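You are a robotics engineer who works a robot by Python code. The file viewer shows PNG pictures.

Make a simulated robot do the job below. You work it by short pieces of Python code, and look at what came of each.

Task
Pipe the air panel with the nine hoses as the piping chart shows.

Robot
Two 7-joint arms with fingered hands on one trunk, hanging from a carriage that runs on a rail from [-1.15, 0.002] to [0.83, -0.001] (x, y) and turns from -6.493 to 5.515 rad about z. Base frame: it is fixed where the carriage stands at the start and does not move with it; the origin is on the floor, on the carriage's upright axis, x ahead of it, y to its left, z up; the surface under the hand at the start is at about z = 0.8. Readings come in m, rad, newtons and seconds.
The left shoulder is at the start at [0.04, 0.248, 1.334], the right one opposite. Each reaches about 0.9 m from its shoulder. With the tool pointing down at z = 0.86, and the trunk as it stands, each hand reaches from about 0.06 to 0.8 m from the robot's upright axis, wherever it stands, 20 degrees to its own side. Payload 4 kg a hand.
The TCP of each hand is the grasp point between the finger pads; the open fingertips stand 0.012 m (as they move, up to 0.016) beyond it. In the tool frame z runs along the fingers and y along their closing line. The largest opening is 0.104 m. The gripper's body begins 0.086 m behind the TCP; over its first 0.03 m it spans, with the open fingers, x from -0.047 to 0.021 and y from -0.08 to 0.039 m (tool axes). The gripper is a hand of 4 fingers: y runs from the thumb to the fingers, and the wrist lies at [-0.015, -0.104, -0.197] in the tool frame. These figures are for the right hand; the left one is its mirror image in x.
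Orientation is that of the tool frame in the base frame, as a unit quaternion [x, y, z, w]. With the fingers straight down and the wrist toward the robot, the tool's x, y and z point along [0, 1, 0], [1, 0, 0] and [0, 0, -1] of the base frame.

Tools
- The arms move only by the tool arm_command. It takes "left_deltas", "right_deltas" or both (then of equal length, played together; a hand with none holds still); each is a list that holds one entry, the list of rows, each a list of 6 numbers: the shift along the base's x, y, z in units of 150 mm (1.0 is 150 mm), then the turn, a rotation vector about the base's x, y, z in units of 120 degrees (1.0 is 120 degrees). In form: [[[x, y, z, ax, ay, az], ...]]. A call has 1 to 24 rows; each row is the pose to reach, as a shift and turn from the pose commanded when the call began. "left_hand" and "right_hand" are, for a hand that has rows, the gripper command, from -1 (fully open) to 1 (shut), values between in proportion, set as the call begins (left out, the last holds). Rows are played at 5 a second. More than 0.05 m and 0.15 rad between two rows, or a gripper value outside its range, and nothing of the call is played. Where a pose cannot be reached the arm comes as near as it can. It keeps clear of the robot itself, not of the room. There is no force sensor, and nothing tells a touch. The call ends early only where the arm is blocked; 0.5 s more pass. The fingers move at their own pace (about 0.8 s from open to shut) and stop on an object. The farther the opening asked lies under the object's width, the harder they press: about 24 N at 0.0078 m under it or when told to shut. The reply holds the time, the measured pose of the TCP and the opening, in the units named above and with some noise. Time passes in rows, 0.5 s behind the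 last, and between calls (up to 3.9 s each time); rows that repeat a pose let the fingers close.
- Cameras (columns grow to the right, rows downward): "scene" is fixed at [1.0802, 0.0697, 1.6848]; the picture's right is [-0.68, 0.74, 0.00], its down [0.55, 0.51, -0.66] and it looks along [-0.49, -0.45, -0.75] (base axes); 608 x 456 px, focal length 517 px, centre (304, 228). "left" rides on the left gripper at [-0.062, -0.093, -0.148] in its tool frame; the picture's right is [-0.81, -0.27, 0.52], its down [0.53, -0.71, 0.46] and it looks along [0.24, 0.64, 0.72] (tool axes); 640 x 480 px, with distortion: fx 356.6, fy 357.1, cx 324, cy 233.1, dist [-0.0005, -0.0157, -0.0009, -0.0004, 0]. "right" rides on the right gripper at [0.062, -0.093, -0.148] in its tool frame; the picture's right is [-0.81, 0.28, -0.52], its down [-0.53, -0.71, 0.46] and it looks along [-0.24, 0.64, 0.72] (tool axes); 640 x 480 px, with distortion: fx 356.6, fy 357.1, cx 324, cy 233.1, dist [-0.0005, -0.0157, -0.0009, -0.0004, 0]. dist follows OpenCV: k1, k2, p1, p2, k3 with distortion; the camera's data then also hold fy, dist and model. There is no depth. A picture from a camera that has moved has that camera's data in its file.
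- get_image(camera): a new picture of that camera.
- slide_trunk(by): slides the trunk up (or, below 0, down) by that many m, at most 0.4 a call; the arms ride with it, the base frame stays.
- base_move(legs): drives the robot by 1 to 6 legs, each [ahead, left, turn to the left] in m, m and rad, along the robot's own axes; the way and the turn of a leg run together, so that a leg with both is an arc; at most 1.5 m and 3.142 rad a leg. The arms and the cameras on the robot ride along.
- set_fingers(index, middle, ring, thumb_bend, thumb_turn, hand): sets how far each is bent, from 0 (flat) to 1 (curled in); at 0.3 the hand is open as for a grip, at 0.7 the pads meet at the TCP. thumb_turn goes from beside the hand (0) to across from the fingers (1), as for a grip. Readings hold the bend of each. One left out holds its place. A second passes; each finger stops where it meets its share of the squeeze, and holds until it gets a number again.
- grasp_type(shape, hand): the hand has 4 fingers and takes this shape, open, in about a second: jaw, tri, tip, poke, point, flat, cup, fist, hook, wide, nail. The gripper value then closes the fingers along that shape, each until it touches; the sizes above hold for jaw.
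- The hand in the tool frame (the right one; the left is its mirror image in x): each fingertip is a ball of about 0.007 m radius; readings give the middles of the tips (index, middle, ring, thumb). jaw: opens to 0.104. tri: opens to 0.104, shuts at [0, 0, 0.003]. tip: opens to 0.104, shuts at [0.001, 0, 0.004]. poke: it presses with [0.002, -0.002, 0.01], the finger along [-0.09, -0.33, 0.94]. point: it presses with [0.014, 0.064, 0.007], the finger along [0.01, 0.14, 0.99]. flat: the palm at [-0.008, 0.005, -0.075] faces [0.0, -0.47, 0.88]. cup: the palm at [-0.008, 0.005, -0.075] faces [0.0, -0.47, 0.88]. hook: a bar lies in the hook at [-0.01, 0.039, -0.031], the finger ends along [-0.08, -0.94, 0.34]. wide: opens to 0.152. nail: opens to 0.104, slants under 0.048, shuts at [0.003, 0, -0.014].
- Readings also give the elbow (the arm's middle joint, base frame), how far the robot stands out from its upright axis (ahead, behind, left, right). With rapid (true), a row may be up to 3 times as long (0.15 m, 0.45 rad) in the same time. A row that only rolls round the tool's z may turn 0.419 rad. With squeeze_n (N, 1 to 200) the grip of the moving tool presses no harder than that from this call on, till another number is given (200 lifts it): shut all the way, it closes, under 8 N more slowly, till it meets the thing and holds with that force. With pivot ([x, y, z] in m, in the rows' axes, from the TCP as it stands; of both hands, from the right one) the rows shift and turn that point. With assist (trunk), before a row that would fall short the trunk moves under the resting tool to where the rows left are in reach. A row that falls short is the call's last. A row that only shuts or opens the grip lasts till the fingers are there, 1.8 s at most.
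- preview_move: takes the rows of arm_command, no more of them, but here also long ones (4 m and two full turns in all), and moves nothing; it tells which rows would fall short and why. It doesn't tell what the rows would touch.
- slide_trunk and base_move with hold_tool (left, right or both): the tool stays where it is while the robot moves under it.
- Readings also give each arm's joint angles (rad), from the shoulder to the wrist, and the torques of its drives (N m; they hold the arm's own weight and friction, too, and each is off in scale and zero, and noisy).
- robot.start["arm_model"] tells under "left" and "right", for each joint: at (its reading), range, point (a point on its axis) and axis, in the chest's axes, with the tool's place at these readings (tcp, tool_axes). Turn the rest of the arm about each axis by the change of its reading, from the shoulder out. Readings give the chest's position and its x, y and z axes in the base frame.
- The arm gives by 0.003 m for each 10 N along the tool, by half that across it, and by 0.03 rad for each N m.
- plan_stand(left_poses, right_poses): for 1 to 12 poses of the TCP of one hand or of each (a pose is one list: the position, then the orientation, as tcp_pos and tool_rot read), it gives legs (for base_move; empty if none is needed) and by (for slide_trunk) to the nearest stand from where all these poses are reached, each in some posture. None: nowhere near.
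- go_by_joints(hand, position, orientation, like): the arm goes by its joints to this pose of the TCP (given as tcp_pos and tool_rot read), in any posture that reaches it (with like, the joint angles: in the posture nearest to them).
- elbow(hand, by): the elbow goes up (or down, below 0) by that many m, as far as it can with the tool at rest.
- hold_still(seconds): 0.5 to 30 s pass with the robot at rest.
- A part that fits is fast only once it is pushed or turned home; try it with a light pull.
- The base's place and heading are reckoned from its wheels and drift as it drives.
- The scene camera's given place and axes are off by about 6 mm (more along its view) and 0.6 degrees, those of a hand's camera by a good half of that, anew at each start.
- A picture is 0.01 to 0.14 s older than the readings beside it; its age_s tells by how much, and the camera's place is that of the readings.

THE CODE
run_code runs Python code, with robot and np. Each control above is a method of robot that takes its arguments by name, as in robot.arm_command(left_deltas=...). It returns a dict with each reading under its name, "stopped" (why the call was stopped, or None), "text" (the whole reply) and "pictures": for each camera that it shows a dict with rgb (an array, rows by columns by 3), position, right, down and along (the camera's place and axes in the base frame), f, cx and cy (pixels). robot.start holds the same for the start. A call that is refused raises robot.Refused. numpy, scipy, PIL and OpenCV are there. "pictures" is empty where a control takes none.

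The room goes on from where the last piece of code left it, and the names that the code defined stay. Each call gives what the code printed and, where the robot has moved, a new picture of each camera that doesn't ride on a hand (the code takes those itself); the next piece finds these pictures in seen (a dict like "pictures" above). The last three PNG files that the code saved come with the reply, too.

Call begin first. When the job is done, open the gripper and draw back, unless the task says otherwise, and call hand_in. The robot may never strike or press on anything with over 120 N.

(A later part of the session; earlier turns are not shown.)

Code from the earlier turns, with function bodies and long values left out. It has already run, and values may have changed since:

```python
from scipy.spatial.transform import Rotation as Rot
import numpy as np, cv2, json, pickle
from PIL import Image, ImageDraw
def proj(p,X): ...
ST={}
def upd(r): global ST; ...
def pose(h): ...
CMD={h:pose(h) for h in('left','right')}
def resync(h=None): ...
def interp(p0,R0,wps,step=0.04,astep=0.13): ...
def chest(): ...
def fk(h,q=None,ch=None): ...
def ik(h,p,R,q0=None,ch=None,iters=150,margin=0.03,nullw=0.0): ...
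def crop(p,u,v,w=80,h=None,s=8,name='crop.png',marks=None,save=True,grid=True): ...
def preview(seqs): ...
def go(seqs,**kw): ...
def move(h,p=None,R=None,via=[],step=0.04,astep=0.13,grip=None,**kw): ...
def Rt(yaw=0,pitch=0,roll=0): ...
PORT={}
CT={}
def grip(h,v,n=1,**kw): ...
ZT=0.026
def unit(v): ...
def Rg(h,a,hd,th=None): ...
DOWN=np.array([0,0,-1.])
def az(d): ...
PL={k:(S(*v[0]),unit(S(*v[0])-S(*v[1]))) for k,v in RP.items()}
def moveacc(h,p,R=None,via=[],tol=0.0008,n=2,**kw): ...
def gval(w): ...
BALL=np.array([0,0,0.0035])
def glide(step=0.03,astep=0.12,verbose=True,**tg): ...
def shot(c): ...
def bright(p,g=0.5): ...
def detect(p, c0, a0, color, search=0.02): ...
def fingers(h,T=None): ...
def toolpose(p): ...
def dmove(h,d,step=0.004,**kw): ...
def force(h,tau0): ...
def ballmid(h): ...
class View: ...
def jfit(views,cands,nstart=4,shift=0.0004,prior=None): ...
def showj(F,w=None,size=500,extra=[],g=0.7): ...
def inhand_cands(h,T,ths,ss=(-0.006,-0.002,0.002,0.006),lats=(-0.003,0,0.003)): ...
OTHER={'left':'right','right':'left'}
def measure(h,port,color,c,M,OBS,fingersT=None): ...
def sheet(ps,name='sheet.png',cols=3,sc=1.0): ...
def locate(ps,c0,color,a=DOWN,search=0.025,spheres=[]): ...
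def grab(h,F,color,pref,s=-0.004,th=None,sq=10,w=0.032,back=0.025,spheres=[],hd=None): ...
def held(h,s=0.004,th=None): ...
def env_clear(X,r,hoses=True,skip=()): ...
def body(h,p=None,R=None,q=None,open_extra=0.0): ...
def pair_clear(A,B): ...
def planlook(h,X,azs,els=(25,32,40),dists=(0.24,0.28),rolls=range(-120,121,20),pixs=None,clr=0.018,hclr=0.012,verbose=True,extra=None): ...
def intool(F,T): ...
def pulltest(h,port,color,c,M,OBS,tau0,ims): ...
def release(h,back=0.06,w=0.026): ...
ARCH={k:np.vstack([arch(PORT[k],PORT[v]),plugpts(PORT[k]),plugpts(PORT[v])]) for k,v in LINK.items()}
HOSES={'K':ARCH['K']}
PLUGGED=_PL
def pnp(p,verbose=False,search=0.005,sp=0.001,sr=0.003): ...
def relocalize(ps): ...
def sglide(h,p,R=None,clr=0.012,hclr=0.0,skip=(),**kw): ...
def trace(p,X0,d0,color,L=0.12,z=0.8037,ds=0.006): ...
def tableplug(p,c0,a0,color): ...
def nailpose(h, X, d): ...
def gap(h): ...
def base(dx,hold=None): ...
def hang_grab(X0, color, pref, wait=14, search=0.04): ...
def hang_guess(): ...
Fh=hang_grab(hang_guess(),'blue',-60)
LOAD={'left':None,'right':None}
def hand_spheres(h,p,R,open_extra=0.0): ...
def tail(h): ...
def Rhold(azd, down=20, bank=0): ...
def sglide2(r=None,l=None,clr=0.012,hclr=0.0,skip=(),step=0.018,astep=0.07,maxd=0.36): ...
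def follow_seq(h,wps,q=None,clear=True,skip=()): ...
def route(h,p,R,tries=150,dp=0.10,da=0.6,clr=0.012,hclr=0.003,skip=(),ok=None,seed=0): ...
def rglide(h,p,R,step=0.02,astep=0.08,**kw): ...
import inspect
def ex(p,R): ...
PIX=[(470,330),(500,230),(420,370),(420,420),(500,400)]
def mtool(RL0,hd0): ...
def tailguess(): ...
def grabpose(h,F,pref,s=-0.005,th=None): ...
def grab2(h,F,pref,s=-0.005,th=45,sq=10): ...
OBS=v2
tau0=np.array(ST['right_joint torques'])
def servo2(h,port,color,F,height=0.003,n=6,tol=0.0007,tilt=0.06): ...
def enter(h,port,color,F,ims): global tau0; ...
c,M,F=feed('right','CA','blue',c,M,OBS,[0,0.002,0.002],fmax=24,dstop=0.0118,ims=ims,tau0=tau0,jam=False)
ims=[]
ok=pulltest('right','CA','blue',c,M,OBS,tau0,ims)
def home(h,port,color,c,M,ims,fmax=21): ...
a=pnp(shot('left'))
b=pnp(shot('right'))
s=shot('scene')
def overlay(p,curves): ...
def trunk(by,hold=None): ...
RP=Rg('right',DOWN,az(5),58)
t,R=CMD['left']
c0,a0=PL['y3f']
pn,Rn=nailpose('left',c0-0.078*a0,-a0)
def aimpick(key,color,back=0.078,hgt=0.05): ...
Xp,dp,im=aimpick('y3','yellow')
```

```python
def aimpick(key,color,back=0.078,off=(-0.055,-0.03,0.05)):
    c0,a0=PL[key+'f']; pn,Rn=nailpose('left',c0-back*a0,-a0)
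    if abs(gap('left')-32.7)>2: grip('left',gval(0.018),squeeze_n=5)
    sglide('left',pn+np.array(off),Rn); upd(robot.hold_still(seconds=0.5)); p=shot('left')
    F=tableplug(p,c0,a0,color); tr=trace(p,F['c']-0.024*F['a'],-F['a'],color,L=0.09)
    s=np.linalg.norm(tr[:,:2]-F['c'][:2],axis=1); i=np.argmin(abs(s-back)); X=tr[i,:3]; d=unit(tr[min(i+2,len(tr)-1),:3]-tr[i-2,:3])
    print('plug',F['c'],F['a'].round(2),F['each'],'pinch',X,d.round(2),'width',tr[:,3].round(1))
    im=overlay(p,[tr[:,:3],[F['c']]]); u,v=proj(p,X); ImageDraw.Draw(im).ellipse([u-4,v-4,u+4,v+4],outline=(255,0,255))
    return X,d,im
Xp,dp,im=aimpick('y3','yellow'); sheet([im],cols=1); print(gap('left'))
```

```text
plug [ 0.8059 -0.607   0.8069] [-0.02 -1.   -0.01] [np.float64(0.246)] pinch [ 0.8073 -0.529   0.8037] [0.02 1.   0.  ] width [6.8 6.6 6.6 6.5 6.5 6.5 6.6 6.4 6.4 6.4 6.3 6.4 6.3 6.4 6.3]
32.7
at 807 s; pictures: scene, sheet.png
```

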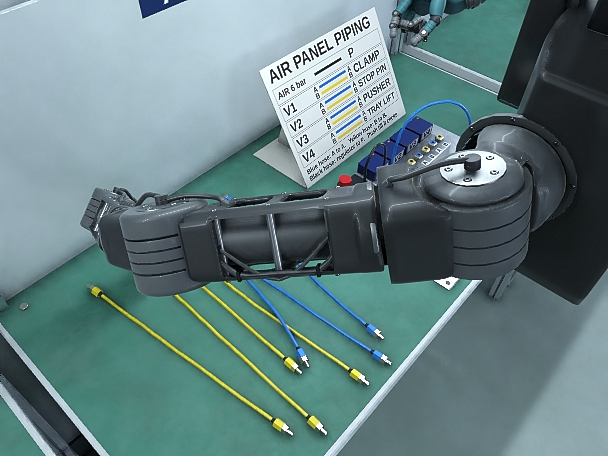

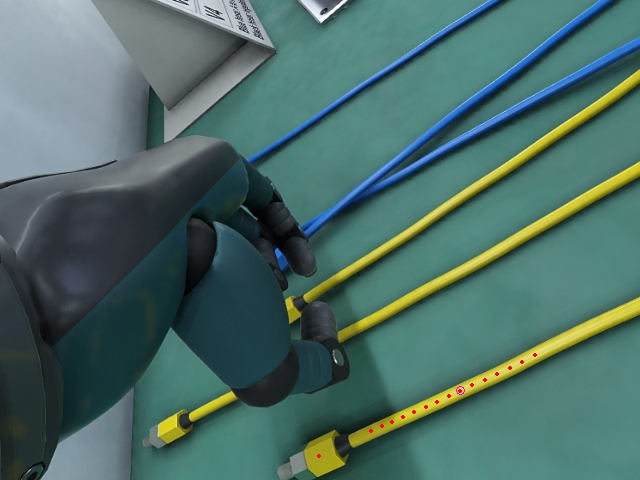

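```python
def dopick(X,d):
    pn,Rn=nailpose('left',X,d)
    moveacc('left',pn+[0,0,0.012],Rn,step=0.02); p0=shot('left')
    move('left',pn,Rn,step=0.005,verbose=False); p1=shot('left')
    grip('left',1.0,n=3,squeeze_n=5); print('closed gap',gap('left')); p2=shot('left')
    move('left',pn+[0,0,0.04],Rn,step=0.008,verbose=False); print('lifted gap',gap('left')); p3=shot('left')
    return [crop(bright(x,0.7),310,300,120,120,3,save=False) for x in(p0,p1,p2,p3)]
ims=dopick(Xp,dp); sheet(ims,cols=4)
```

```text
left at [ 0.807  -0.5306  0.8047] err [0.6 0.4 0.5] aerr [-1. -0. -2.] q [ 1.19  0.76 -1.94  0.93 -0.6   0.98  1.2 ]
closed gap 20.2
lifted gap 15.6
at 813 s; pictures: scene, sheet.png
```

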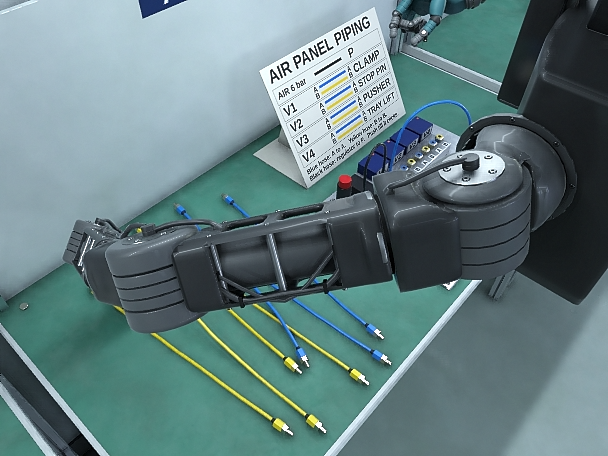

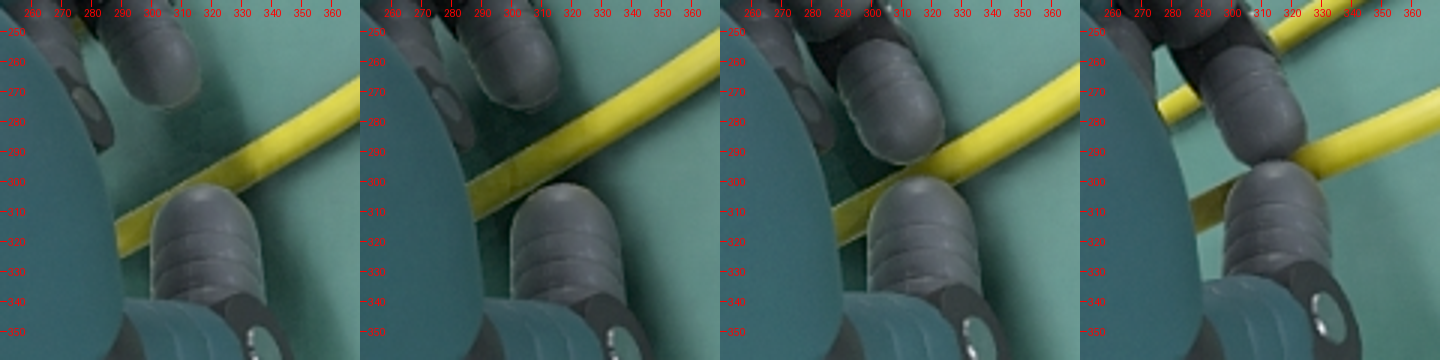

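```python
t,R=CMD['left']
sglide('left',t+[0,0.03,0.08],None,step=0.012); print(gap('left')); p0=shot('left')
sglide('left',t+[0,0.10,0.17],None,step=0.015); print(gap('left')); p1=shot('left')
sheet([p0,p1,crop(bright(p1,0.7),310,300,120,120,4,save=False)]); print(CMD['left'][0],ST['left_joint angles'],ST['left_elbow'])
```

```text
15.6
15.6
[ 0.8064 -0.431   1.0022] [1.702, 1.34, -2.047, 1.798, -0.937, 1.044, 1.691] [1.0253, -0.1384, 1.3214]
at 819 s; pictures: scene, sheet.png
```

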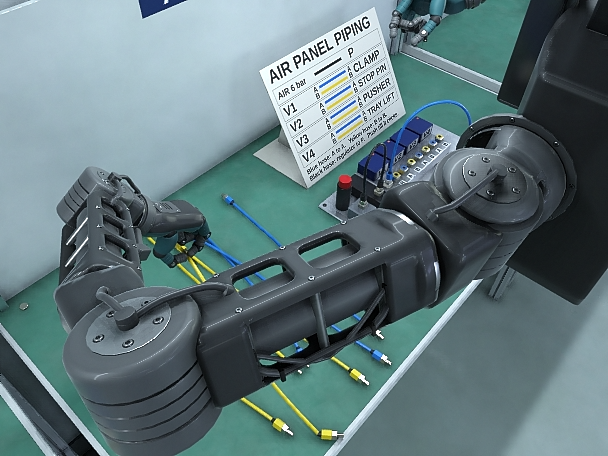

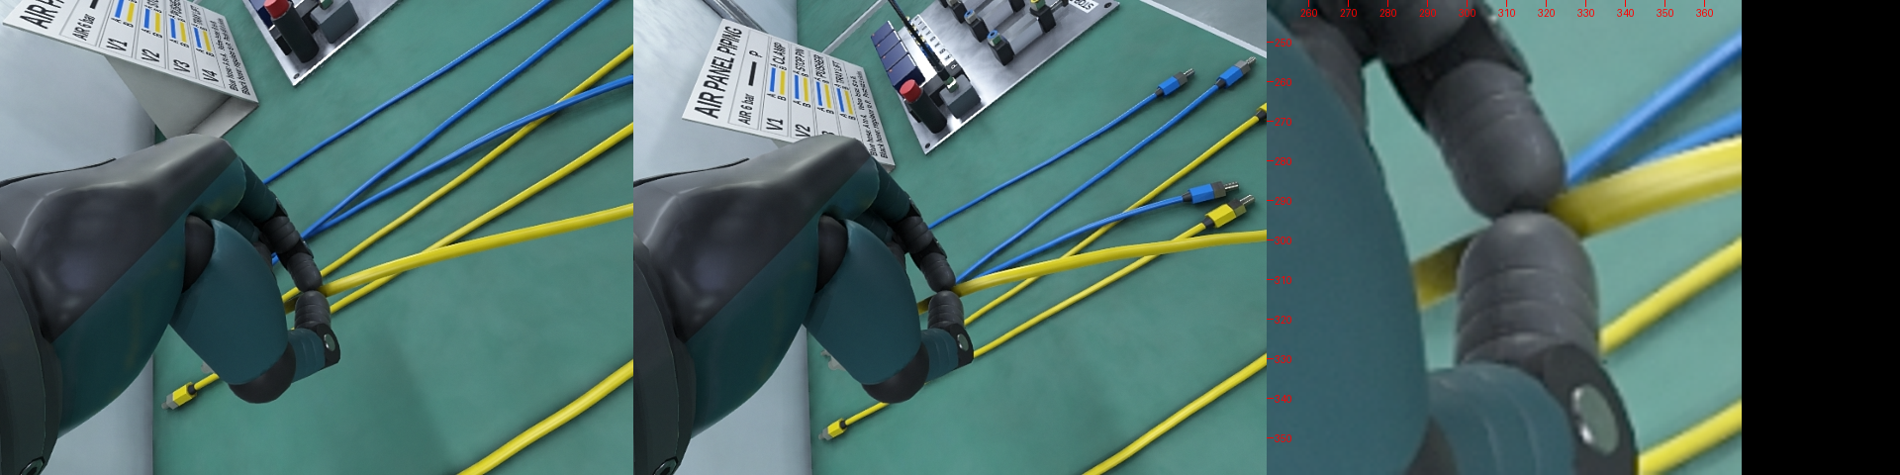

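```python
print(Rt(18,-58).as_matrix().round(2))
ch0=chest(); print(ch0)
def chz(z,x=None):
    c,R=chest(); c=np.array(c,float); c[2]=z
    if x is not None: c[0]=x
    return (c,R)
for z in (1.40,1.48,1.55):
  for P in ([0.63,-0.46,1.29],[0.66,-0.50,1.29],[0.60,-0.50,1.29]):
    q,e=ik('left',np.array(P),Rt(18,-58),np.array([.52,1.71,-1.18,2.38,2.33,.38,.28]),ch=chz(z))
    q2,e2=ik('left',np.array(P),Rt(18,-58),np.array(ST['left_joint angles']),ch=chz(z))
    print(z,P,q.round(2),round(e,4),fk('left',q,chz(z))[2][3].round(2),'|',q2.round(2),round(e2,4),fk('left',q2,chz(z))[2][3].round(2))
```

```text
[[ 0.95  0.16  0.26]
 [ 0.31 -0.5  -0.81]
 [ 0.    0.85 -0.53]]
(array([ 0.4666, -0.002 ,  1.3227]), array([[ 0.0099,  1.    ,  0.    ],
       [-1.    ,  0.0099, -0.0001],
       [-0.0001,  0.    ,  1.    ]]))
1.4 [0.63, -0.46, 1.29] [ 0.38  0.55 -0.94  2.48  2.19  1.61 -2.12] 0.0115 [ 0.87 -0.16  1.14] | [ 0.87  0.74 -1.35  2.48 -0.71 -1.91  1.3 ] 0.0115 [ 0.91 -0.24  1.24]
1.4 [0.66, -0.5, 1.29] [ 0.52  0.76 -0.93  2.46  2.42  1.6  -1.96] 0.0 [ 0.92 -0.18  1.19] | [ 1.35  0.91 -1.71  2.46 -0.39 -1.89  1.64] 0.0 [ 0.95 -0.25  1.35]
1.4 [0.6, -0.5, 1.29] [ 0.68  0.58 -1.12  2.37  2.36  1.74 -1.99] 0.0 [ 0.87 -0.23  1.19] | [ 1.09  0.68 -1.47  2.37 -0.55 -1.94  1.41] 0.0 [ 0.9  -0.28  1.28]
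1.48 [0.63, -0.46, 1.29] [ 0.35  0.71 -1.11  2.4   2.12  1.62 -1.84] 0.0 [ 0.91 -0.14  1.24] | [ 0.91  0.8  -1.61  2.4  -0.79 -1.92  1.54] 0.0 [ 0.93 -0.23  1.33]
1.48 [0.66, -0.5, 1.29] [ 0.29  0.74 -0.93  2.35  2.2   1.46 -1.82] 0.0 [ 0.92 -0.13  1.24] | [ 1.05  0.89 -1.67  2.35 -0.65 -1.82  1.67] 0.0 [ 0.95 -0.23  1.36]
1.48 [0.6, -0.5, 1.29] [ 0.37  0.55 -1.04  2.26  2.12  1.53 -1.9 ] 0.0 [ 0.86 -0.16  1.21] | [ 1.04  0.68 -1.65  2.26 -0.66 -1.92  1.59] 0.0 [ 0.9  -0.27  1.34]
1.55 [0.63, -0.46, 1.29] [ 0.41  0.75 -1.29  2.25  2.07  1.65 -1.62] 0.0 [ 0.91 -0.15  1.32] | [ 0.48  0.76 -1.36  2.25 -1.05 -1.7   1.54] 0.0 [ 0.92 -0.16  1.33]
1.55 [0.66, -0.5, 1.29] [ 0.36  0.79 -1.13  2.2   2.13  1.51 -1.59] 0.0 [ 0.93 -0.14  1.32] | [ 0.54  0.83 -1.32  2.2  -0.94 -1.61  1.62] 0.0 [ 0.94 -0.17  1.35]
1.55 [0.6, -0.5, 1.29] [ 0.41  0.6  -1.2   2.12  2.08  1.57 -1.68] 0.0 [ 0.88 -0.16  1.29] | [ 1.    0.64 -1.78  2.12 -0.72 -1.92  1.75] 0.0 [ 0.89 -0.27  1.39]
at 819 s; pictures: none, as the robot has not moved
```

```python
LOAD['left']=tail('left')
sglide('left',[0.78,-0.47,1.06],None,step=0.015)
trunk(1.50-ST['chest position'][2],'right'); print(gap('left'),CMD['left'][0],ST['left_elbow'])
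rglide('left',[0.72,-0.47,1.30],Rt(-50,-20),step=0.018,astep=0.08); print(gap('left'),ST['left_joint angles'],ST['left_elbow'])
sheet([shot('left'),shot('right')],cols=2)
```

```text
trunk [0.4666, -0.0006, 1.4972] None
15.6 [ 0.7818 -0.4696  1.2384] [1.0148, -0.1684, 1.5181]
route left 0 [0.041 0.453 0.377 0.335] [ 1.63  1.54 -1.77  2.18 -1.23  0.51  2.64]
15.6 [1.869, 1.536, -2.012, 2.185, -1.234, 0.501, 2.655] [1.0403, -0.077, 1.495]
at 829 s; pictures: scene, sheet.png
```

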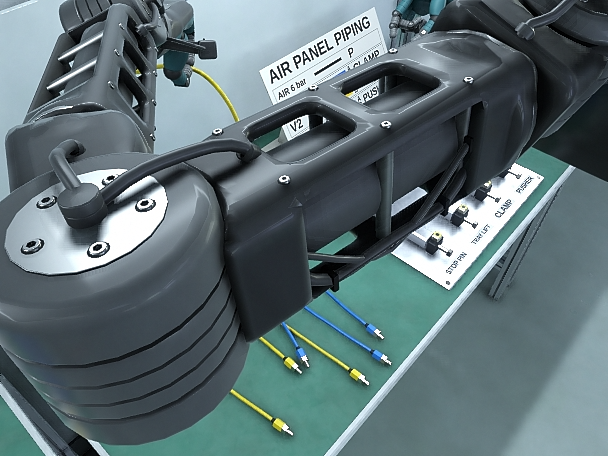

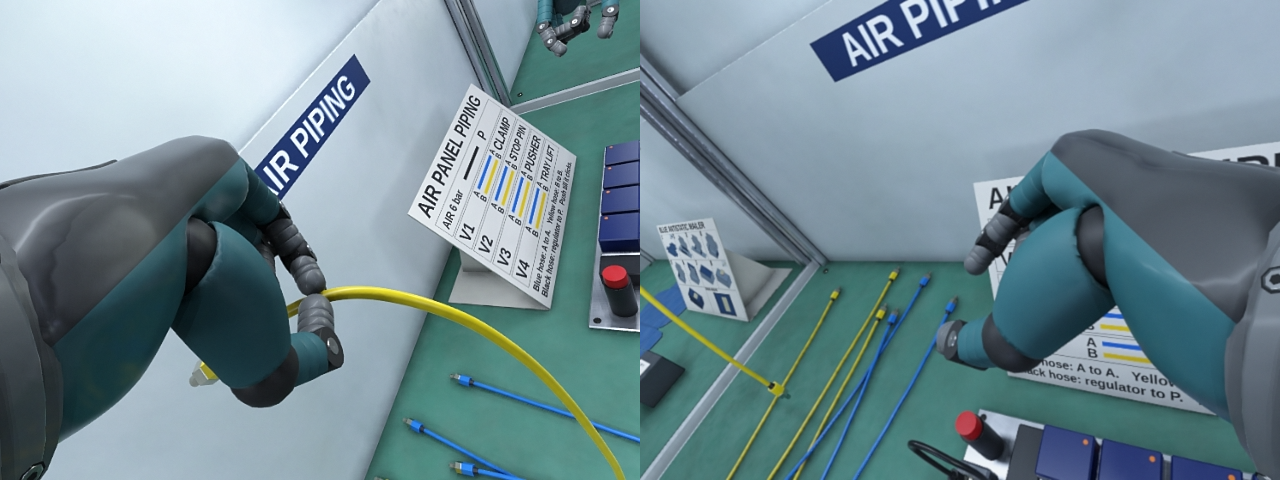

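```python
upd(robot.elbow(hand='left',by=-0.12)); resync(); print(ST['left_joint angles'],ST['left_elbow'],gap('left'))
rglide('left',[0.63,-0.48,1.31],Rt(18,-58),step=0.018,astep=0.08); print(gap('left'),ST['left_joint angles'],ST['left_elbow'])
for P,R in (([0.62,-0.44,1.24],Rhold(205,25)),([0.62,-0.44,1.24],Rhold(230,25))):
    try: route('left',P,R,tries=20)
    except Exception as e: print(e)
```

```text
[0.023, 1.185, -0.003, 2.182, -1.545, 0.86, 2.756] [1.0185, -0.0676, 1.3789] 15.6
route left 19 [0.068 0.321 0.288 0.046] [ 0.24  0.62 -0.95  2.35 -1.05 -1.48  1.24]
15.6 [0.23, 0.616, -0.941, 2.356, -1.047, -1.471, 1.23] [0.8831, -0.1174, 1.2323]
route left 1 [0.188 0.314 0.301 0.085] [-0.37  0.85 -0.19  2.42  0.19 -0.55  1.82]
no route
at 847 s; pictures: scene
```

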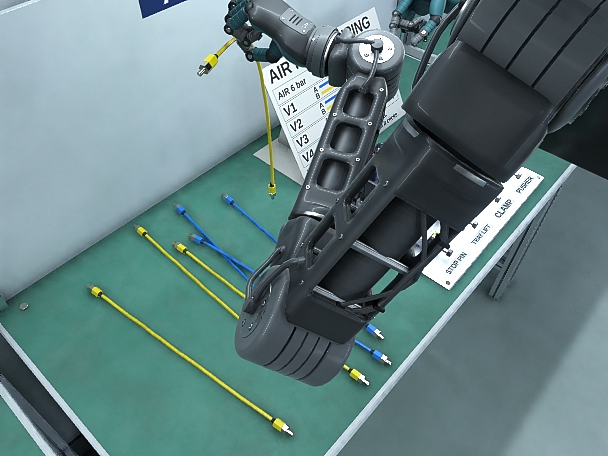

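```python
X0=hang_guess(); print(X0)
Fh=hang_grab(X0,'yellow',-60,wait=10)
sheet(showj(Fh,w=90,size=540)+[v.p for v in Fh['views']],cols=2); print(ST['right_joint angles'])
```

```text
[ 0.5619 -0.4871  0.9402]
Traceback (most recent call last):
  File "code138", line 2, in <module>
    Fh=hang_grab(X0,'yellow',-60,wait=10)
  File "code95", line 5, in hang_grab
    sglide('right',X0+[-0.13,0.0,0.05],Rg('right',DOWN,az(5),58),hclr=0.01)
    ~~~~~~^^^^^^^^^^^^^^^^^^^^^^^^^^^^^^^^^^^^^^^^^^^^^^^^^^^^^^^^^^^^^^^^^
  File "code86", line 51, in sglide
    if not ok: raise RuntimeError(f'unsafe {h} {m}')
               ^^^^^^^^^^^^^^^^^^^^^^^^^^^^^^^^^^^^^
RuntimeError: unsafe right [0.098 0.    0.233]
at 847 s; pictures: none, as the robot has not moved
```

```python
def firstok(h,opts,**kw):
    for p,R in opts:
        try: rglide(h,p,R,tries=kw.get('tries',12),hclr=kw.get('hclr',0.01),step=kw.get('step',0.025),astep=kw.get('astep',0.1)); return p,R
        except RuntimeError as e: continue
    raise RuntimeError('none ok')
def hang_grab(X0,color,pref,wait=10,search=0.04):
    opts=[]
    for hd,th,dz in((5,50,0.0),(5,50,0.03),(15,45,0.02),(-5,45,0.02),(5,40,0.04)):
        R=Rg('right',DOWN,az(hd),th); opts.append((X0+[0,0,dz]-R.apply(BALL+[0,0,0.13]),R))
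    firstok('right',opts)
    if abs(ST['right_opening']-0.032)>0.004: grip('right',gval(0.032),squeeze_n=10)
    upd(robot.hold_still(seconds=wait))
    b1=shot('right'); X1,cs=detect(b1,X0,DOWN,color,search); print('first',X1,round(cs,2))
    Rr=Rg('right',DOWN,az(-55),48)
    firstok('right',[(X1-Rr.apply(BALL+[0,0,0.085]),Rr)]); upd(robot.hold_still(seconds=2))
    b2=shot('right'); return locate([b1,b2],X1,color,search=search)
Fh=hang_grab(X0,'yellow',-60,wait=8)
sheet(showj(Fh,w=90,size=540)+[v.p for v in Fh['views']],cols=2); print(ST['right_joint angles'])
```

```text
route right 0 [0.119 0.056 0.172 0.482] [ 0.3   0.56 -0.89  1.6   0.87 -0.37  0.78]
first [ 0.5525 -0.4934  0.9394] 0.78
route right 0 [0.117 0.056 0.119 0.106] [-0.36 -0.3  -0.53  1.57 -1.34 -0.76  2.25]
locate [ 0.5517 -0.4925  0.9394] [ 0.005 -0.012 -1.   ] corner az 49 col [0.79, 0.8] res 0.1 [np.float64(0.192), np.float64(0.175)]
[0.096, 0.138, -1.1, 1.567, -0.857, -1.281, 2.557]
at 871 s; pictures: scene, sheet.png
```

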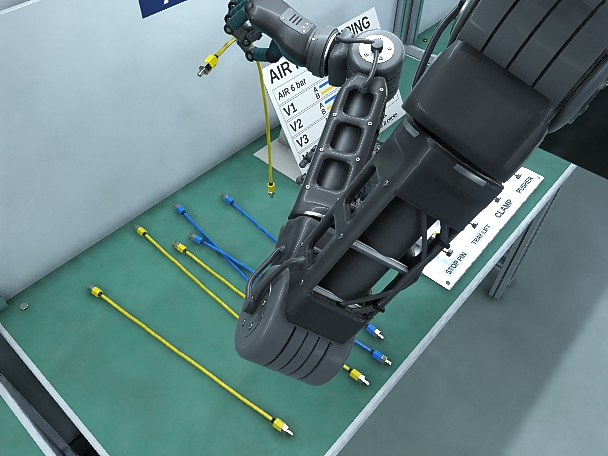

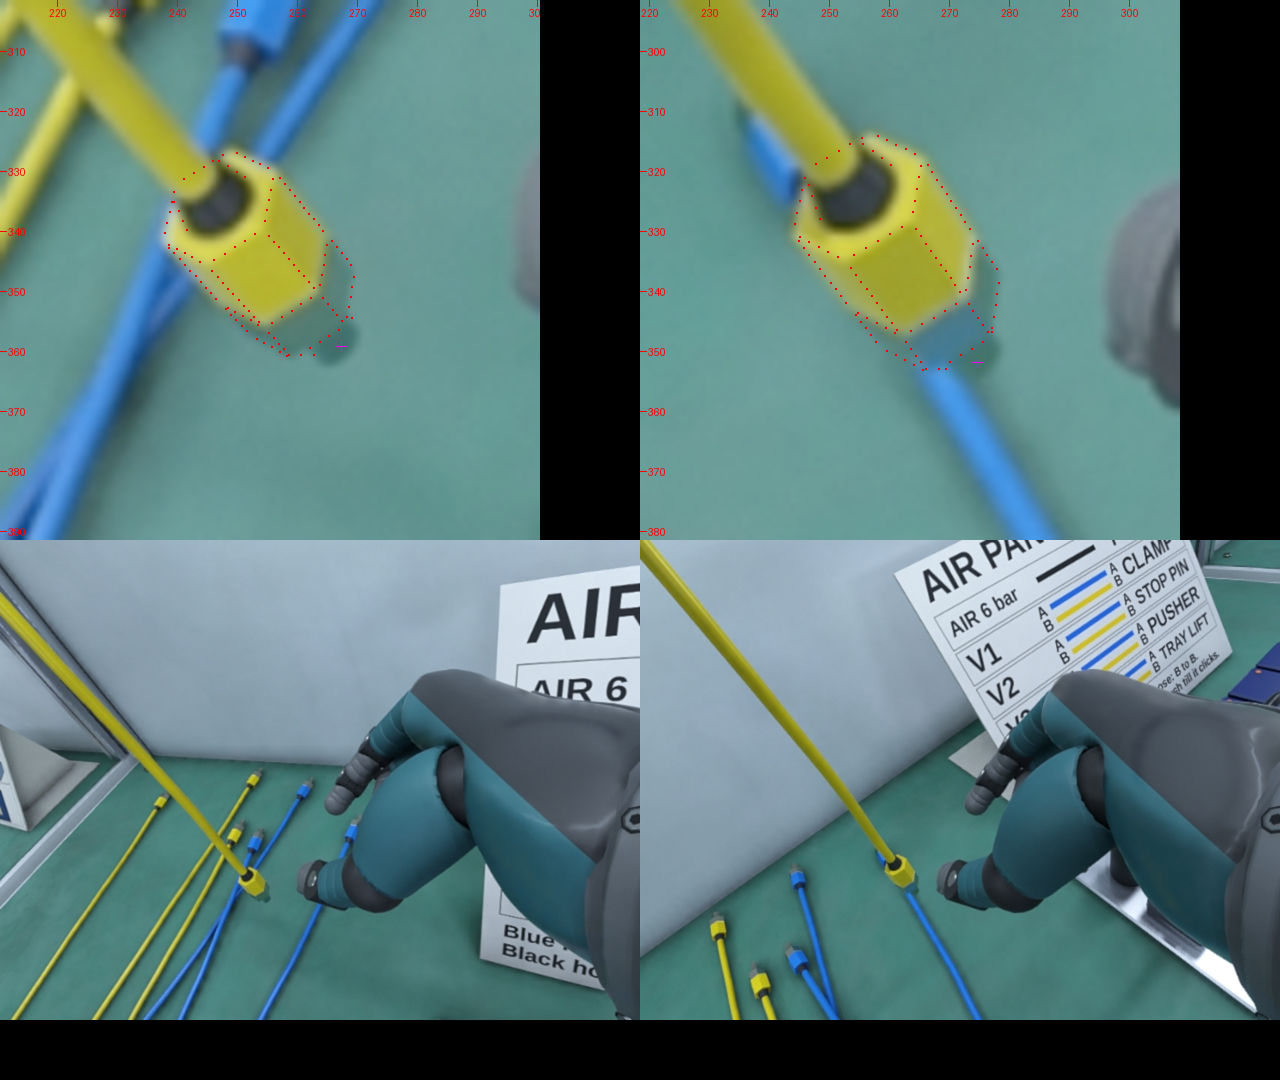

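```python
def cangrab(F,pref,th):
    p,R,hd=grabpose('right',F,pref,th=th); wp=[(p-R.apply([0,0,0.025]),R),(p,R)]
    f=follow_seq('right',wp); pv=preview({'right':interp(*CMD['right'],wp,0.03,0.12)})
    print(th,round(hd),None if f is None else (f[0].round(2),f[1].round(3)),pv[0],'' if pv[0] else pv[1][:200]); return pv[0] and f is not None and f[1][0]>0.01 and f[1][1]>0.005 and f[1][2]>0.006
if cangrab(Fh,-60,45):
    ims=grab('right',Fh,'yellow',-60,s=-0.005,th=45); sheet(ims); print(ST['right_joint angles'])
```

```text
45 -71 (array([ 0.22, -0.26, -0.94,  0.94, -1.  , -1.31,  2.79]), array([0.116, 0.073, 0.121, 0.139])) True 
grab shift [-1.3  0.   1.1] col 0.72 [np.float64(0.173)]
closed 0.0092 [0.0007 0.0112 0.0036] [-0.0003 -0.0129  0.003 ] gap 24.1
[0.483, -0.154, -1.422, 0.941, -0.482, -1.482, 2.986]
at 877 s; pictures: scene, sheet.png
```

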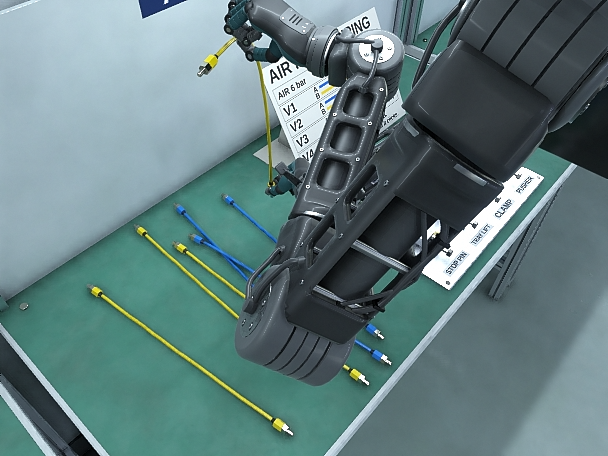

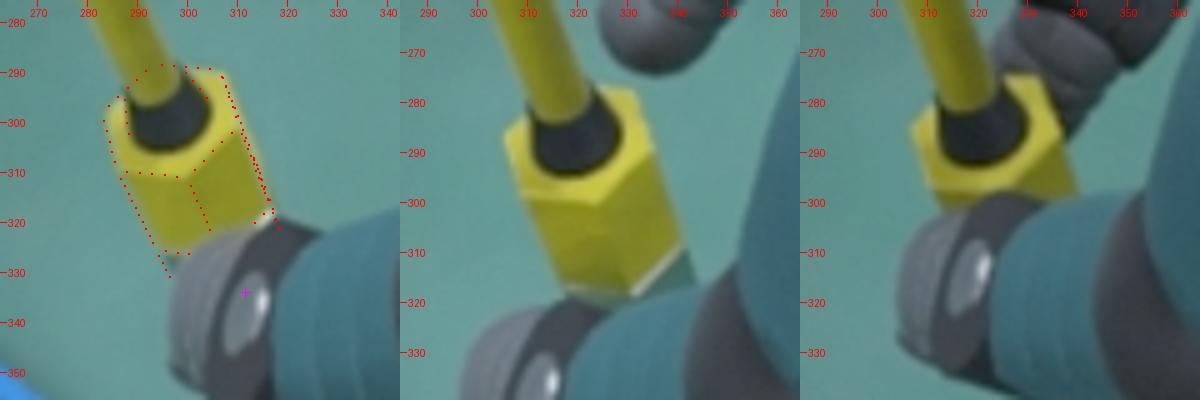

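```python
THg=45; ct,at=held('right',0.005,THg)
rglide('right',[0.52,-0.46,1.09],Rg('right',DOWN,az(-35),THg),step=0.018,astep=0.08); print(gap('right'),ST['right_joint angles'])
rglide('left',[0.70,-0.45,1.22],Rhold(205,25),step=0.018,astep=0.08,ok=lambda p,R:0.15<np.linalg.norm(p-CMD['right'][0])<0.33,dp=0.05); print(gap('left'),gap('right'),ST['left_joint angles'],ST['left_elbow'])
sheet([shot('left'),shot('right')],cols=2)
```

```text
route right 0 [0.129 0.095 0.033 0.227] [ 0.34  0.37 -1.19  1.91 -0.42 -1.25  2.23]
22.9 [0.646, 0.442, -1.492, 1.909, -0.284, -1.342, 2.491]
route left 3 [0.117 0.335 0.04  0.08 ] [-0.57  1.22 -0.01  2.29 -0.14 -0.26  2.44]
15.6 22.9 [-0.513, 1.375, -0.141, 2.288, -0.569, -0.318, 2.96] [1.0321, -0.0289, 1.4275]
at 887 s; pictures: scene, sheet.png
```

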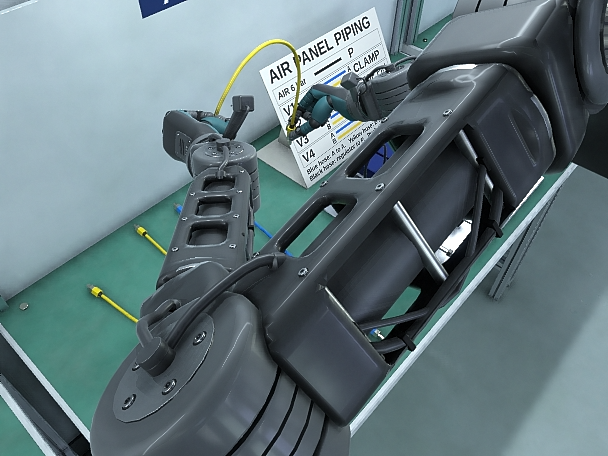

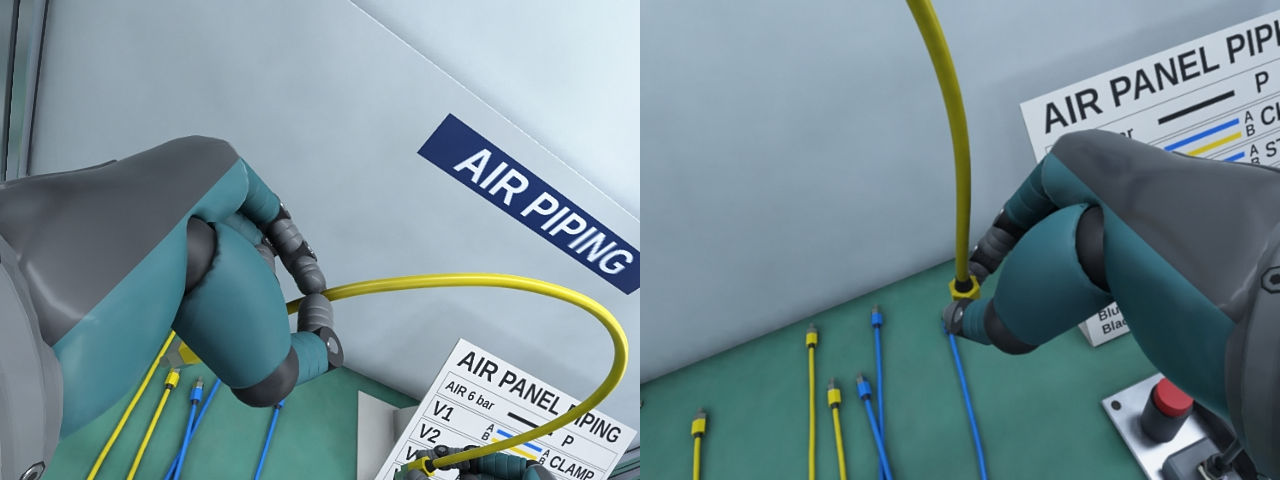

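```python
def basecheck(dx,dz=0):
    m=[9,9]
    for s in np.linspace(0,1,9):
        for h in CMD:
            X_,r=body(h); d,dh=env_clear(X_+[s*dx,0,s*dz],r); m=np.minimum(m,[d.min(),dh.min()])
    return m.round(3)
dx=0.30-ST['chest position'][0]; m=basecheck(dx); print(m); assert m[0]>0.02 and m[1]>0.02
base(dx); print(gap('left'),gap('right'))
def rewrist(h,q5new):
    q=np.array(ST[h+'_joint angles']); q0=q.copy(); q0[5]=0
    pa,Ra=fk(h,q)[:2]; pb,Rb=fk(h,q0)[:2]; t,R=CMD[h]
    Ra=Ra if isinstance(Ra,Rot) else Rot.from_matrix(Ra); Rb=Rb if isinstance(Rb,Rot) else Rot.from_matrix(Rb)
    p1,R1=t+pb-pa,Rb*Ra.inv()*R; print('via',p1,np.linalg.norm(p1-CMD[OTHER[h]][0]))
    assert np.linalg.norm(p1-CMD[OTHER[h]][0])<0.35 or LOAD['left'] is None
    sglide(h,p1,R1,step=0.015,astep=0.07)
    q=np.array(ST[h+'_joint angles']); print(q); like=q.copy(); like[6]+=like[4]-q5new; like[4]=q5new; like[5]=-q[5]
    t,R=pose(h); r=upd(robot.go_by_joints(hand=h,position=t.tolist(),orientation=R.as_quat().tolist(),like=like.tolist())); resync(h)
    print(ST[h+'_joint angles'],gap('left'),gap('right'),r.get('stopped'))
rewrist('left',ST['left_joint angles'][4]+np.pi-0.2)
```

```text
[0.083 0.094]
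base [0.3023, -0.0002, 1.5011] [0.3032, 0.0022, -1.561]
15.6 22.9
via [ 0.4866 -0.3989  1.2225] 0.19447234068018818
[-0.508  1.381 -0.147  2.288 -0.456  0.002  2.85 ]
[-0.511, 1.377, -0.147, 2.288, -0.456, 0.002, 2.845] 15.6 22.9 None
at 896 s; pictures: scene
```

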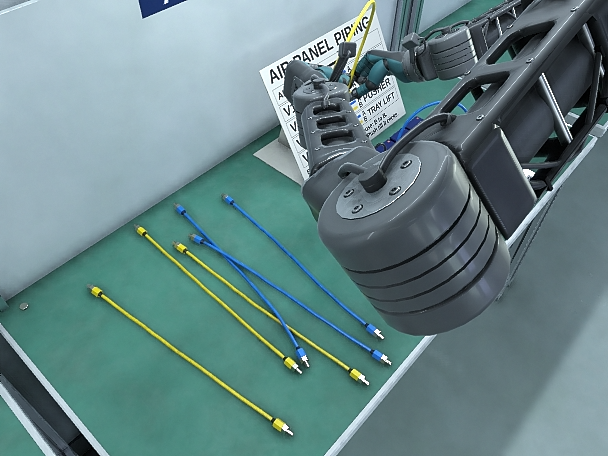

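```python
def fkrel(h,q1):
    q=np.array(ST[h+'_joint angles']); pa,Ra=fk(h,q)[:2]; pb,Rb=fk(h,q1)[:2]; t,R=pose(h)
    Ra=Ra if isinstance(Ra,Rot) else Rot.from_matrix(Ra); Rb=Rb if isinstance(Rb,Rot) else Rot.from_matrix(Rb)
    return t+pb-pa,Rb*Ra.inv()*R
def spin(h,q5new,q6new):
    q=np.array(ST[h+'_joint angles']); like=q.copy(); like[6]+=like[4]-q5new; like[4]=q5new; like[5]=q6new
    t,R=fkrel(h,like); print('to',t,like.round(2))
    r=upd(robot.go_by_joints(hand=h,position=t.tolist(),orientation=R.as_quat().tolist(),like=like.tolist())); resync(h)
    print(ST[h+'_joint angles'],gap('left'),gap('right'),r.get('stopped'),r['text'][:200])
spin('left',2.3,0.25)
```

```text
to [ 0.5203 -0.4417  1.2329] [-0.51  1.38 -0.15  2.29  2.3   0.25  0.09]
Traceback (most recent call last):
  File "code143", line 10, in <module>
    spin('left',2.3,0.25)
    ~~~~^^^^^^^^^^^^^^^^^
  File "code143", line 8, in spin
    r=upd(robot.go_by_joints(hand=h,position=t.tolist(),orientation=R.as_quat().tolist(),like=like.tolist())); resync(h)
          ~~~~~~~~~~~~~~~~~~^^^^^^^^^^^^^^^^^^^^^^^^^^^^^^^^^^^^^^^^^^^^^^^^^^^^^^^^^^^^^^^^^^^^^^^^^^^^^^^^
Refused: it found no way there; nothing moved
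at 896 s; pictures: scene
```

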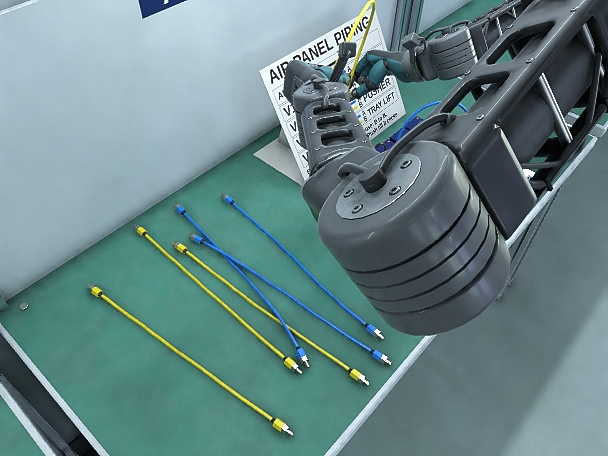

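```python
def cone(h,q5new,q6=0.18,run=True):
    q=np.array(ST[h+'_joint angles']); qs=[]
    for s in np.linspace(0,1,max(2,int(abs(q6-q[5])/0.06)+2))[1:]:
        x=q.copy(); x[5]+=s*(q6-q[5]); qs.append(x)
    for s in np.linspace(0,1,int(abs(q5new-q[4])/0.16)+2)[1:]:
        y=x.copy(); y[4]+=s*(q5new-q[4]); y[6]-=s*(q5new-q[4]); qs.append(y)
    seq=[fkrel(h,x) for x in qs]; B=body(OTHER[h]); m=[9,9,9]
    for (p,R),x in zip(seq,qs):
        A=body(h,p,R,x); d,dh=env_clear(*A); m=np.minimum(m,[d.min(),dh.min(),pair_clear(A,B)])
    D=[np.linalg.norm(p-CMD[OTHER[h]][0]) for p,R in seq]; print('cone',len(seq),m.round(3),round(min(D),3),round(max(D),3))
    if run and m[0]>0.015 and m[1]>0.005 and m[2]>0.01:
        resync(h); go({h:seq},verbose=False); print(ST[h+'_joint angles'],gap('left'),gap('right')); return True
    return False
cone('left',2.2)
```

```text
cone 20 [0.141 0.176 0.073] 0.193 0.216
[-0.571, 1.244, -0.033, 2.299, -0.216, -0.115, 2.532] 15.6 22.9
at 901 s; pictures: scene
```

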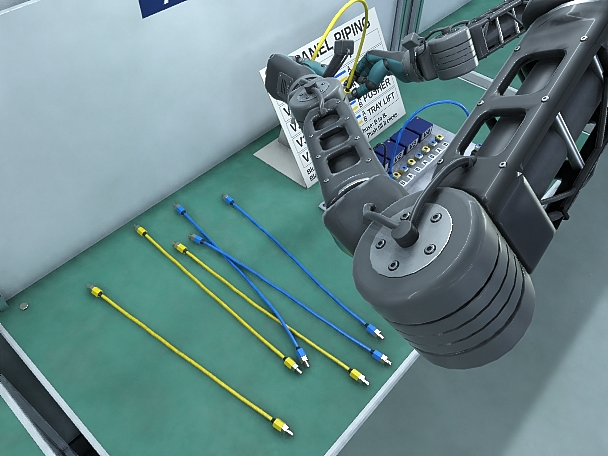

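```python
tests=[([0.46,-0.30,1.06],Rhold(215,35)),([0.40,-0.28,0.98],Rhold(220,25)),([0.31,-0.20,1.0],Rhold(215,10)),([0.27,-0.2,1.03],Rhold(190,5))]
tests=[(np.array(p),R) for p,R in tests]
for i in range(len(tests)):
    f=follow_seq('left',tests[:i+1]); print(None if f is None else (f[0].round(2),f[1].round(3)), preview({'left':interp(*CMD['left'],tests[:i+1],0.03,0.12)})[1][:260])
for q6 in (0.35,0.5): cone('left',2.2,q6,run=False)
```

```text
(array([-0.92,  0.38, -0.2 ,  2.25, -0.62, -0.25,  1.92]), array([0.162, 0.113, 0.114, 0.162])) every row is in reach
left fingertips at the last pose, as now bent (base frame): [[0.47, -0.296, 1.072], [0.501, -0.267, 1.086], [0.512, -0.257, 1.077], [0.462, -0.282, 1.071]]
(array([-0.89, -0.17, -0.09,  1.84, -0.7 ,  0.29,  1.72]), array([0.071, 0.071, 0.114, 0.162])) every row is in reach
left fingertips at the last pose, as now bent (base frame): [[0.411, -0.274, 0.99], [0.441, -0.241, 0.996], [0.45, -0.231, 0.985], [0.402, -0.261, 0.989]]
(array([-0.96, -0.13, -0.26,  1.66, -0.36,  0.66,  1.43]), array([0.028, 0.071, 0.114, 0.162])) every row is in reach
left fingertips at the last pose, as now bent (base frame): [[0.323, -0.194, 1.007], [0.356, -0.163, 1.002], [0.363, -0.156, 0.987], [0.315, -0.18, 1.005]]
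(array([-0.72,  0.3 , -0.55,  1.76, -0.32,  0.5 ,  1.63]), array([0.028, 0.071, 0.114, 0.162])) every row is in reach
left fingertips at the last pose, as now bent (base frame): [[0.284, -0.199, 1.036], [0.327, -0.186, 1.027], [0.335, -0.183, 1.011], [0.283, -0.184, 1.034]]
cone 24 [0.174 0.193 0.07 ] 0.209 0.272
cone 27 [0.174 0.193 0.066] 0.209 0.304
at 901 s; pictures: scene
```

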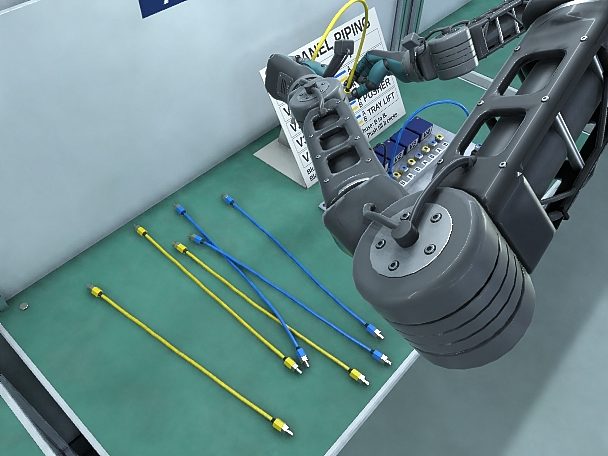

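```python
def insopts(port,hds,ths,h='right',heights=(0.03,0.0,-0.013)):
    for th in ths:
        row=[]
        for hd in hds:
            m=[9,9]
            for hg in heights:
                R=Rg(h,DOWN,az(hd),th); p=PORT[port]+[0,0,hg+ZT]-R.apply(held(h,0.005,th)[0]); d,dh=env_clear(*hand_spheres(h,p,R)); m=np.minimum(m,[d.min(),dh.min()])
            row.append(f"{hd}:{m[0]*1000:.0f}/{m[1]*1000:.0f}")
        print(port,'th',th,' '.join(row))
insopts('V1B',range(0,81,10),(25,35,45))
def ownfit(h,color,ths=range(20,62,6)):
    v=shot(h); T=toolpose(v); c=T[0]+T[1].apply(held(h,0.005,40)[0]); vw=View(v,c,color,fingers(h,T))
    g=T[0]+T[1].apply(ballmid(h)); y=T[1].apply([0,1,0])
    pr=lambda c,M: 0.004*(np.dot(c-g,y)/0.001)**2+0.002*(np.dot(M[:,2],y)/0.04)**2+0.002*((np.dot(c-g,M[:,2])-0.005)/0.002)**2
    F=jfit([vw],inhand_cands(h,T,ths),nstart=3,prior=pr); it=intool(F,T); print('own',(it[0]*1000).round(1),it[1][:,2].round(2),'theta',round(np.degrees(np.arctan2(-it[1][0,2],it[1][2,2]))),F['each']); return F,it
F,IT=ownfit('right','yellow'); sheet(showj(F,w=80,size=480)+[F['views'][0].p],cols=2)
```

```text
V1B th 25 0:4/-42 10:3/-28 20:4/-13 30:4/-14 40:5/-13 50:6/-9 60:8/5 70:9/2 80:9/-2
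V1B th 35 0:3/-31 10:3/-13 20:3/-9 30:3/-13 40:3/1 50:5/9 60:6/6 70:6/3 80:6/-1
V1B th 45 0:-2/-21 10:-2/-10 20:-2/-10 30:-2/7 40:-2/11 50:-2/8 60:-2/6 70:-2/3 80:-2/-0
own [1.6 0.9 2.2] [-0.6   0.02  0.8 ] theta 37 [np.float64(0.161)]
at 901 s; pictures: sheet.png
```

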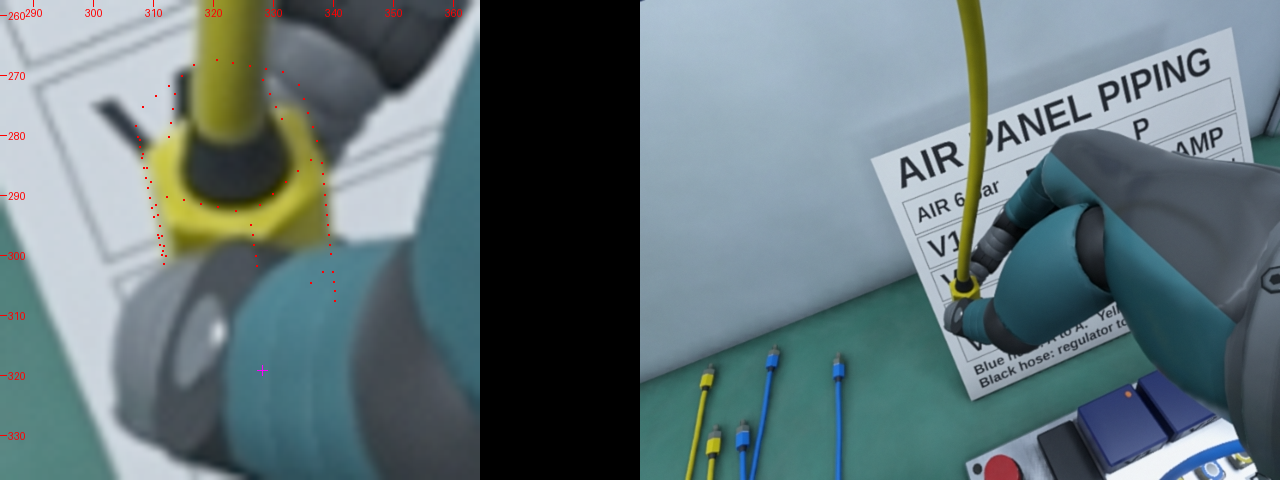

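```python
port='V1B'; col='yellow'; ct,at=held('right',0.004,38); Rv=Rg('right',DOWN,az(50),38)
near=lambda p,R: np.linalg.norm(p-CMD['left'][0])<0.33
sglide('left',[0.50,-0.38,1.19],Rhold(205,30),step=0.018,astep=0.08)
rglide('right',[0.27,-0.43,1.09],Rv,step=0.015,astep=0.07,ok=near,dp=0.06); print(gap('right'),ST['right_joint angles'])
p=PORT[port]+[0,0,0.05+ZT]-Rv.apply(ct)
sglide2(r=(p+[-0.005,-0.03,0.04],Rv),l=([0.46,-0.32,1.09],Rhold(210,30)))
sglide('right',p,Rv,step=0.012)
a=shot('left'); b=shot('right'); relocalize([a,b]); sheet([a,b],cols=2); print(gap('right'),ST['right_joint angles'],ST['left_joint angles'])
```

```text
route right 0 [0.187 0.07  0.141 0.045] [ 1.68  0.49 -2.52  1.66  0.48  0.38  1.72]
22.9 [1.655, 0.532, -2.47, 1.672, 0.353, 0.36, 1.824]
moved [0.094 0.037 0.223] gaps 15.6 22.9
reloc 14 [ 1.5 -0.3  0.8] rms 0.55
reloc 15 [-0.1 -0.   0.1] rms 0.55
22.9 [1.187, 0.527, -2.313, 1.393, 0.33, 0.37, 1.564] [-0.829, 0.66, -0.25, 2.278, -0.791, -0.276, 2.342]
at 915 s; pictures: scene, sheet.png
```

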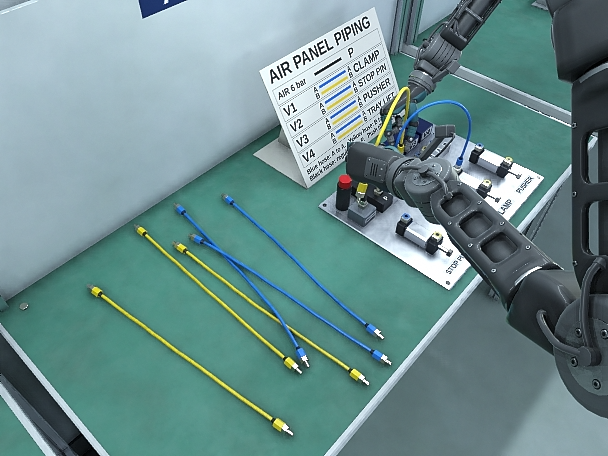

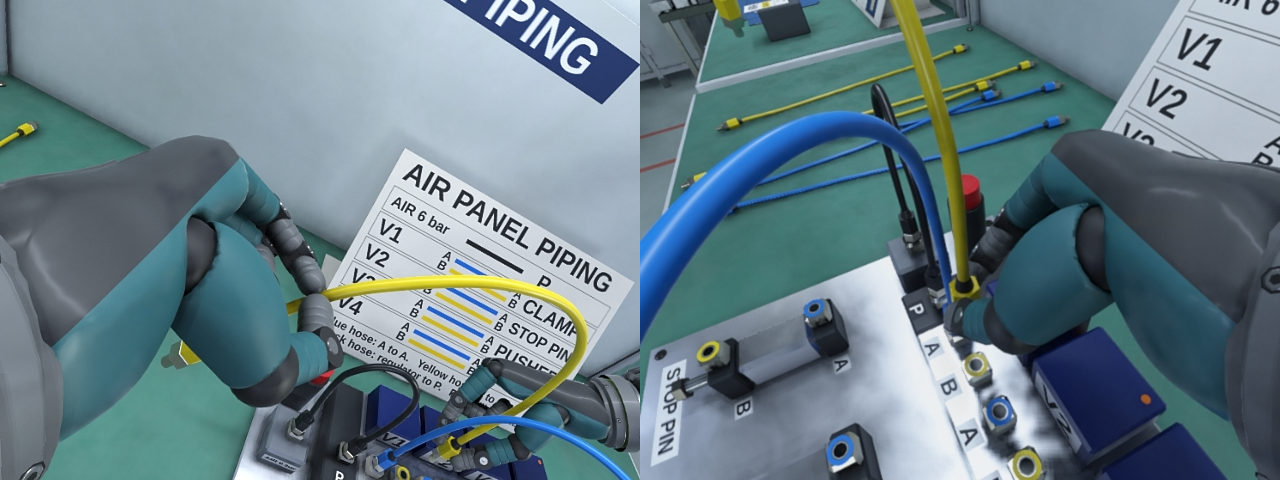

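```python
def occl_cost(o,X):
    H=np.vstack(list(HOSES.values())); c=0
    for Y in (X,X+[0,0,0.015],X-[0,0,0.012]):
        d=unit(Y-o); t=np.clip((H-o)@d,0,np.linalg.norm(Y-o)-0.012); dist=np.linalg.norm(H-o-np.outer(t,d),axis=1)/np.maximum(t/np.linalg.norm(Y-o),0.2)-0.0035/np.maximum(t/np.linalg.norm(Y-o),0.2)
        c+=0.8*np.clip(1-dist.min()/0.009,0,1.5)
    return c
def lookat(X,azs,els=None,dists=None,step=0.018):
    hold=LOAD['left'] is not None
    els=els or ((30,38,46) if hold else (25,32,40)); dists=dists or ((0.31,0.34) if hold else (0.24,0.28))
    def extra(p,R):
        o=p+R.apply(CT['left'][0]); return (ex(p,R) if hold else 0)+occl_cost(o,X)
    p,R=planlook('left',X,azs,els=els,dists=dists,extra=extra,pixs=PIX,hclr=0.008)
    glide(left=(p,R),step=step,astep=0.08,verbose=False); upd(robot.hold_still(seconds=0.6))
    return pnp(shot('left'),verbose=True)
def survey(port,col,c0,az1,az2,**kw):
    global OBS
    X=PORT[port]+[0,0,0.015]
    v1=lookat(X,az1,**kw); v2=lookat(X,az2,**kw); vr=pnp(shot('right'),verbose=True); T=toolpose(vr); OBS=v2
    F=jfit([View(x,c0,col,fingers('right',T)) for x in(v1,v2,vr)],inhand_cands('right',T,range(18,62,8))); it=intool(F,T)
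    print(((F['tip']-PORT[port])*1000).round(1),F['a'].round(3),np.round(F['each'],3),'in tool',(it[0]*1000).round(1),it[1][:,2].round(2),gap('right'),gap('left'))
    sheet(showj(F,w=80,size=560,extra=[PORT[port]])+[v1,v2,vr]); return F
c0=PORT[port]+[0,0,0.014+ZT]; sglide('right',c0-Rv.apply(ct),Rv,clr=0.008,step=0.012)
Fj=survey(port,col,c0,[35,45],[80,70,90])
```

```text
look left (np.int64(45), 30, 0.34, (500, 400), -60) 1.35
pnp 8 d [ 0.2  0.1 -0.8  1.4 -1.7  1.4] rms 0.12
look left (np.int64(70), 30, 0.31, (500, 400), -60) 1.52
pnp 7 d [-0.  -0.5 -0.1 -0.8 -0.9  2.3] rms 0.11
pnp 11 d [ 1.7 -0.7  0.4  0.4  0.5  2.8] rms 0.1
[ 5.3  1.9 14.4] [ 0.067  0.078 -0.995] [0.194 0.224 0.177] in tool [-0.7 -0.1  6.8] [-0.54  0.    0.84] 22.7 15.6
at 927 s; pictures: scene, sheet.png
```

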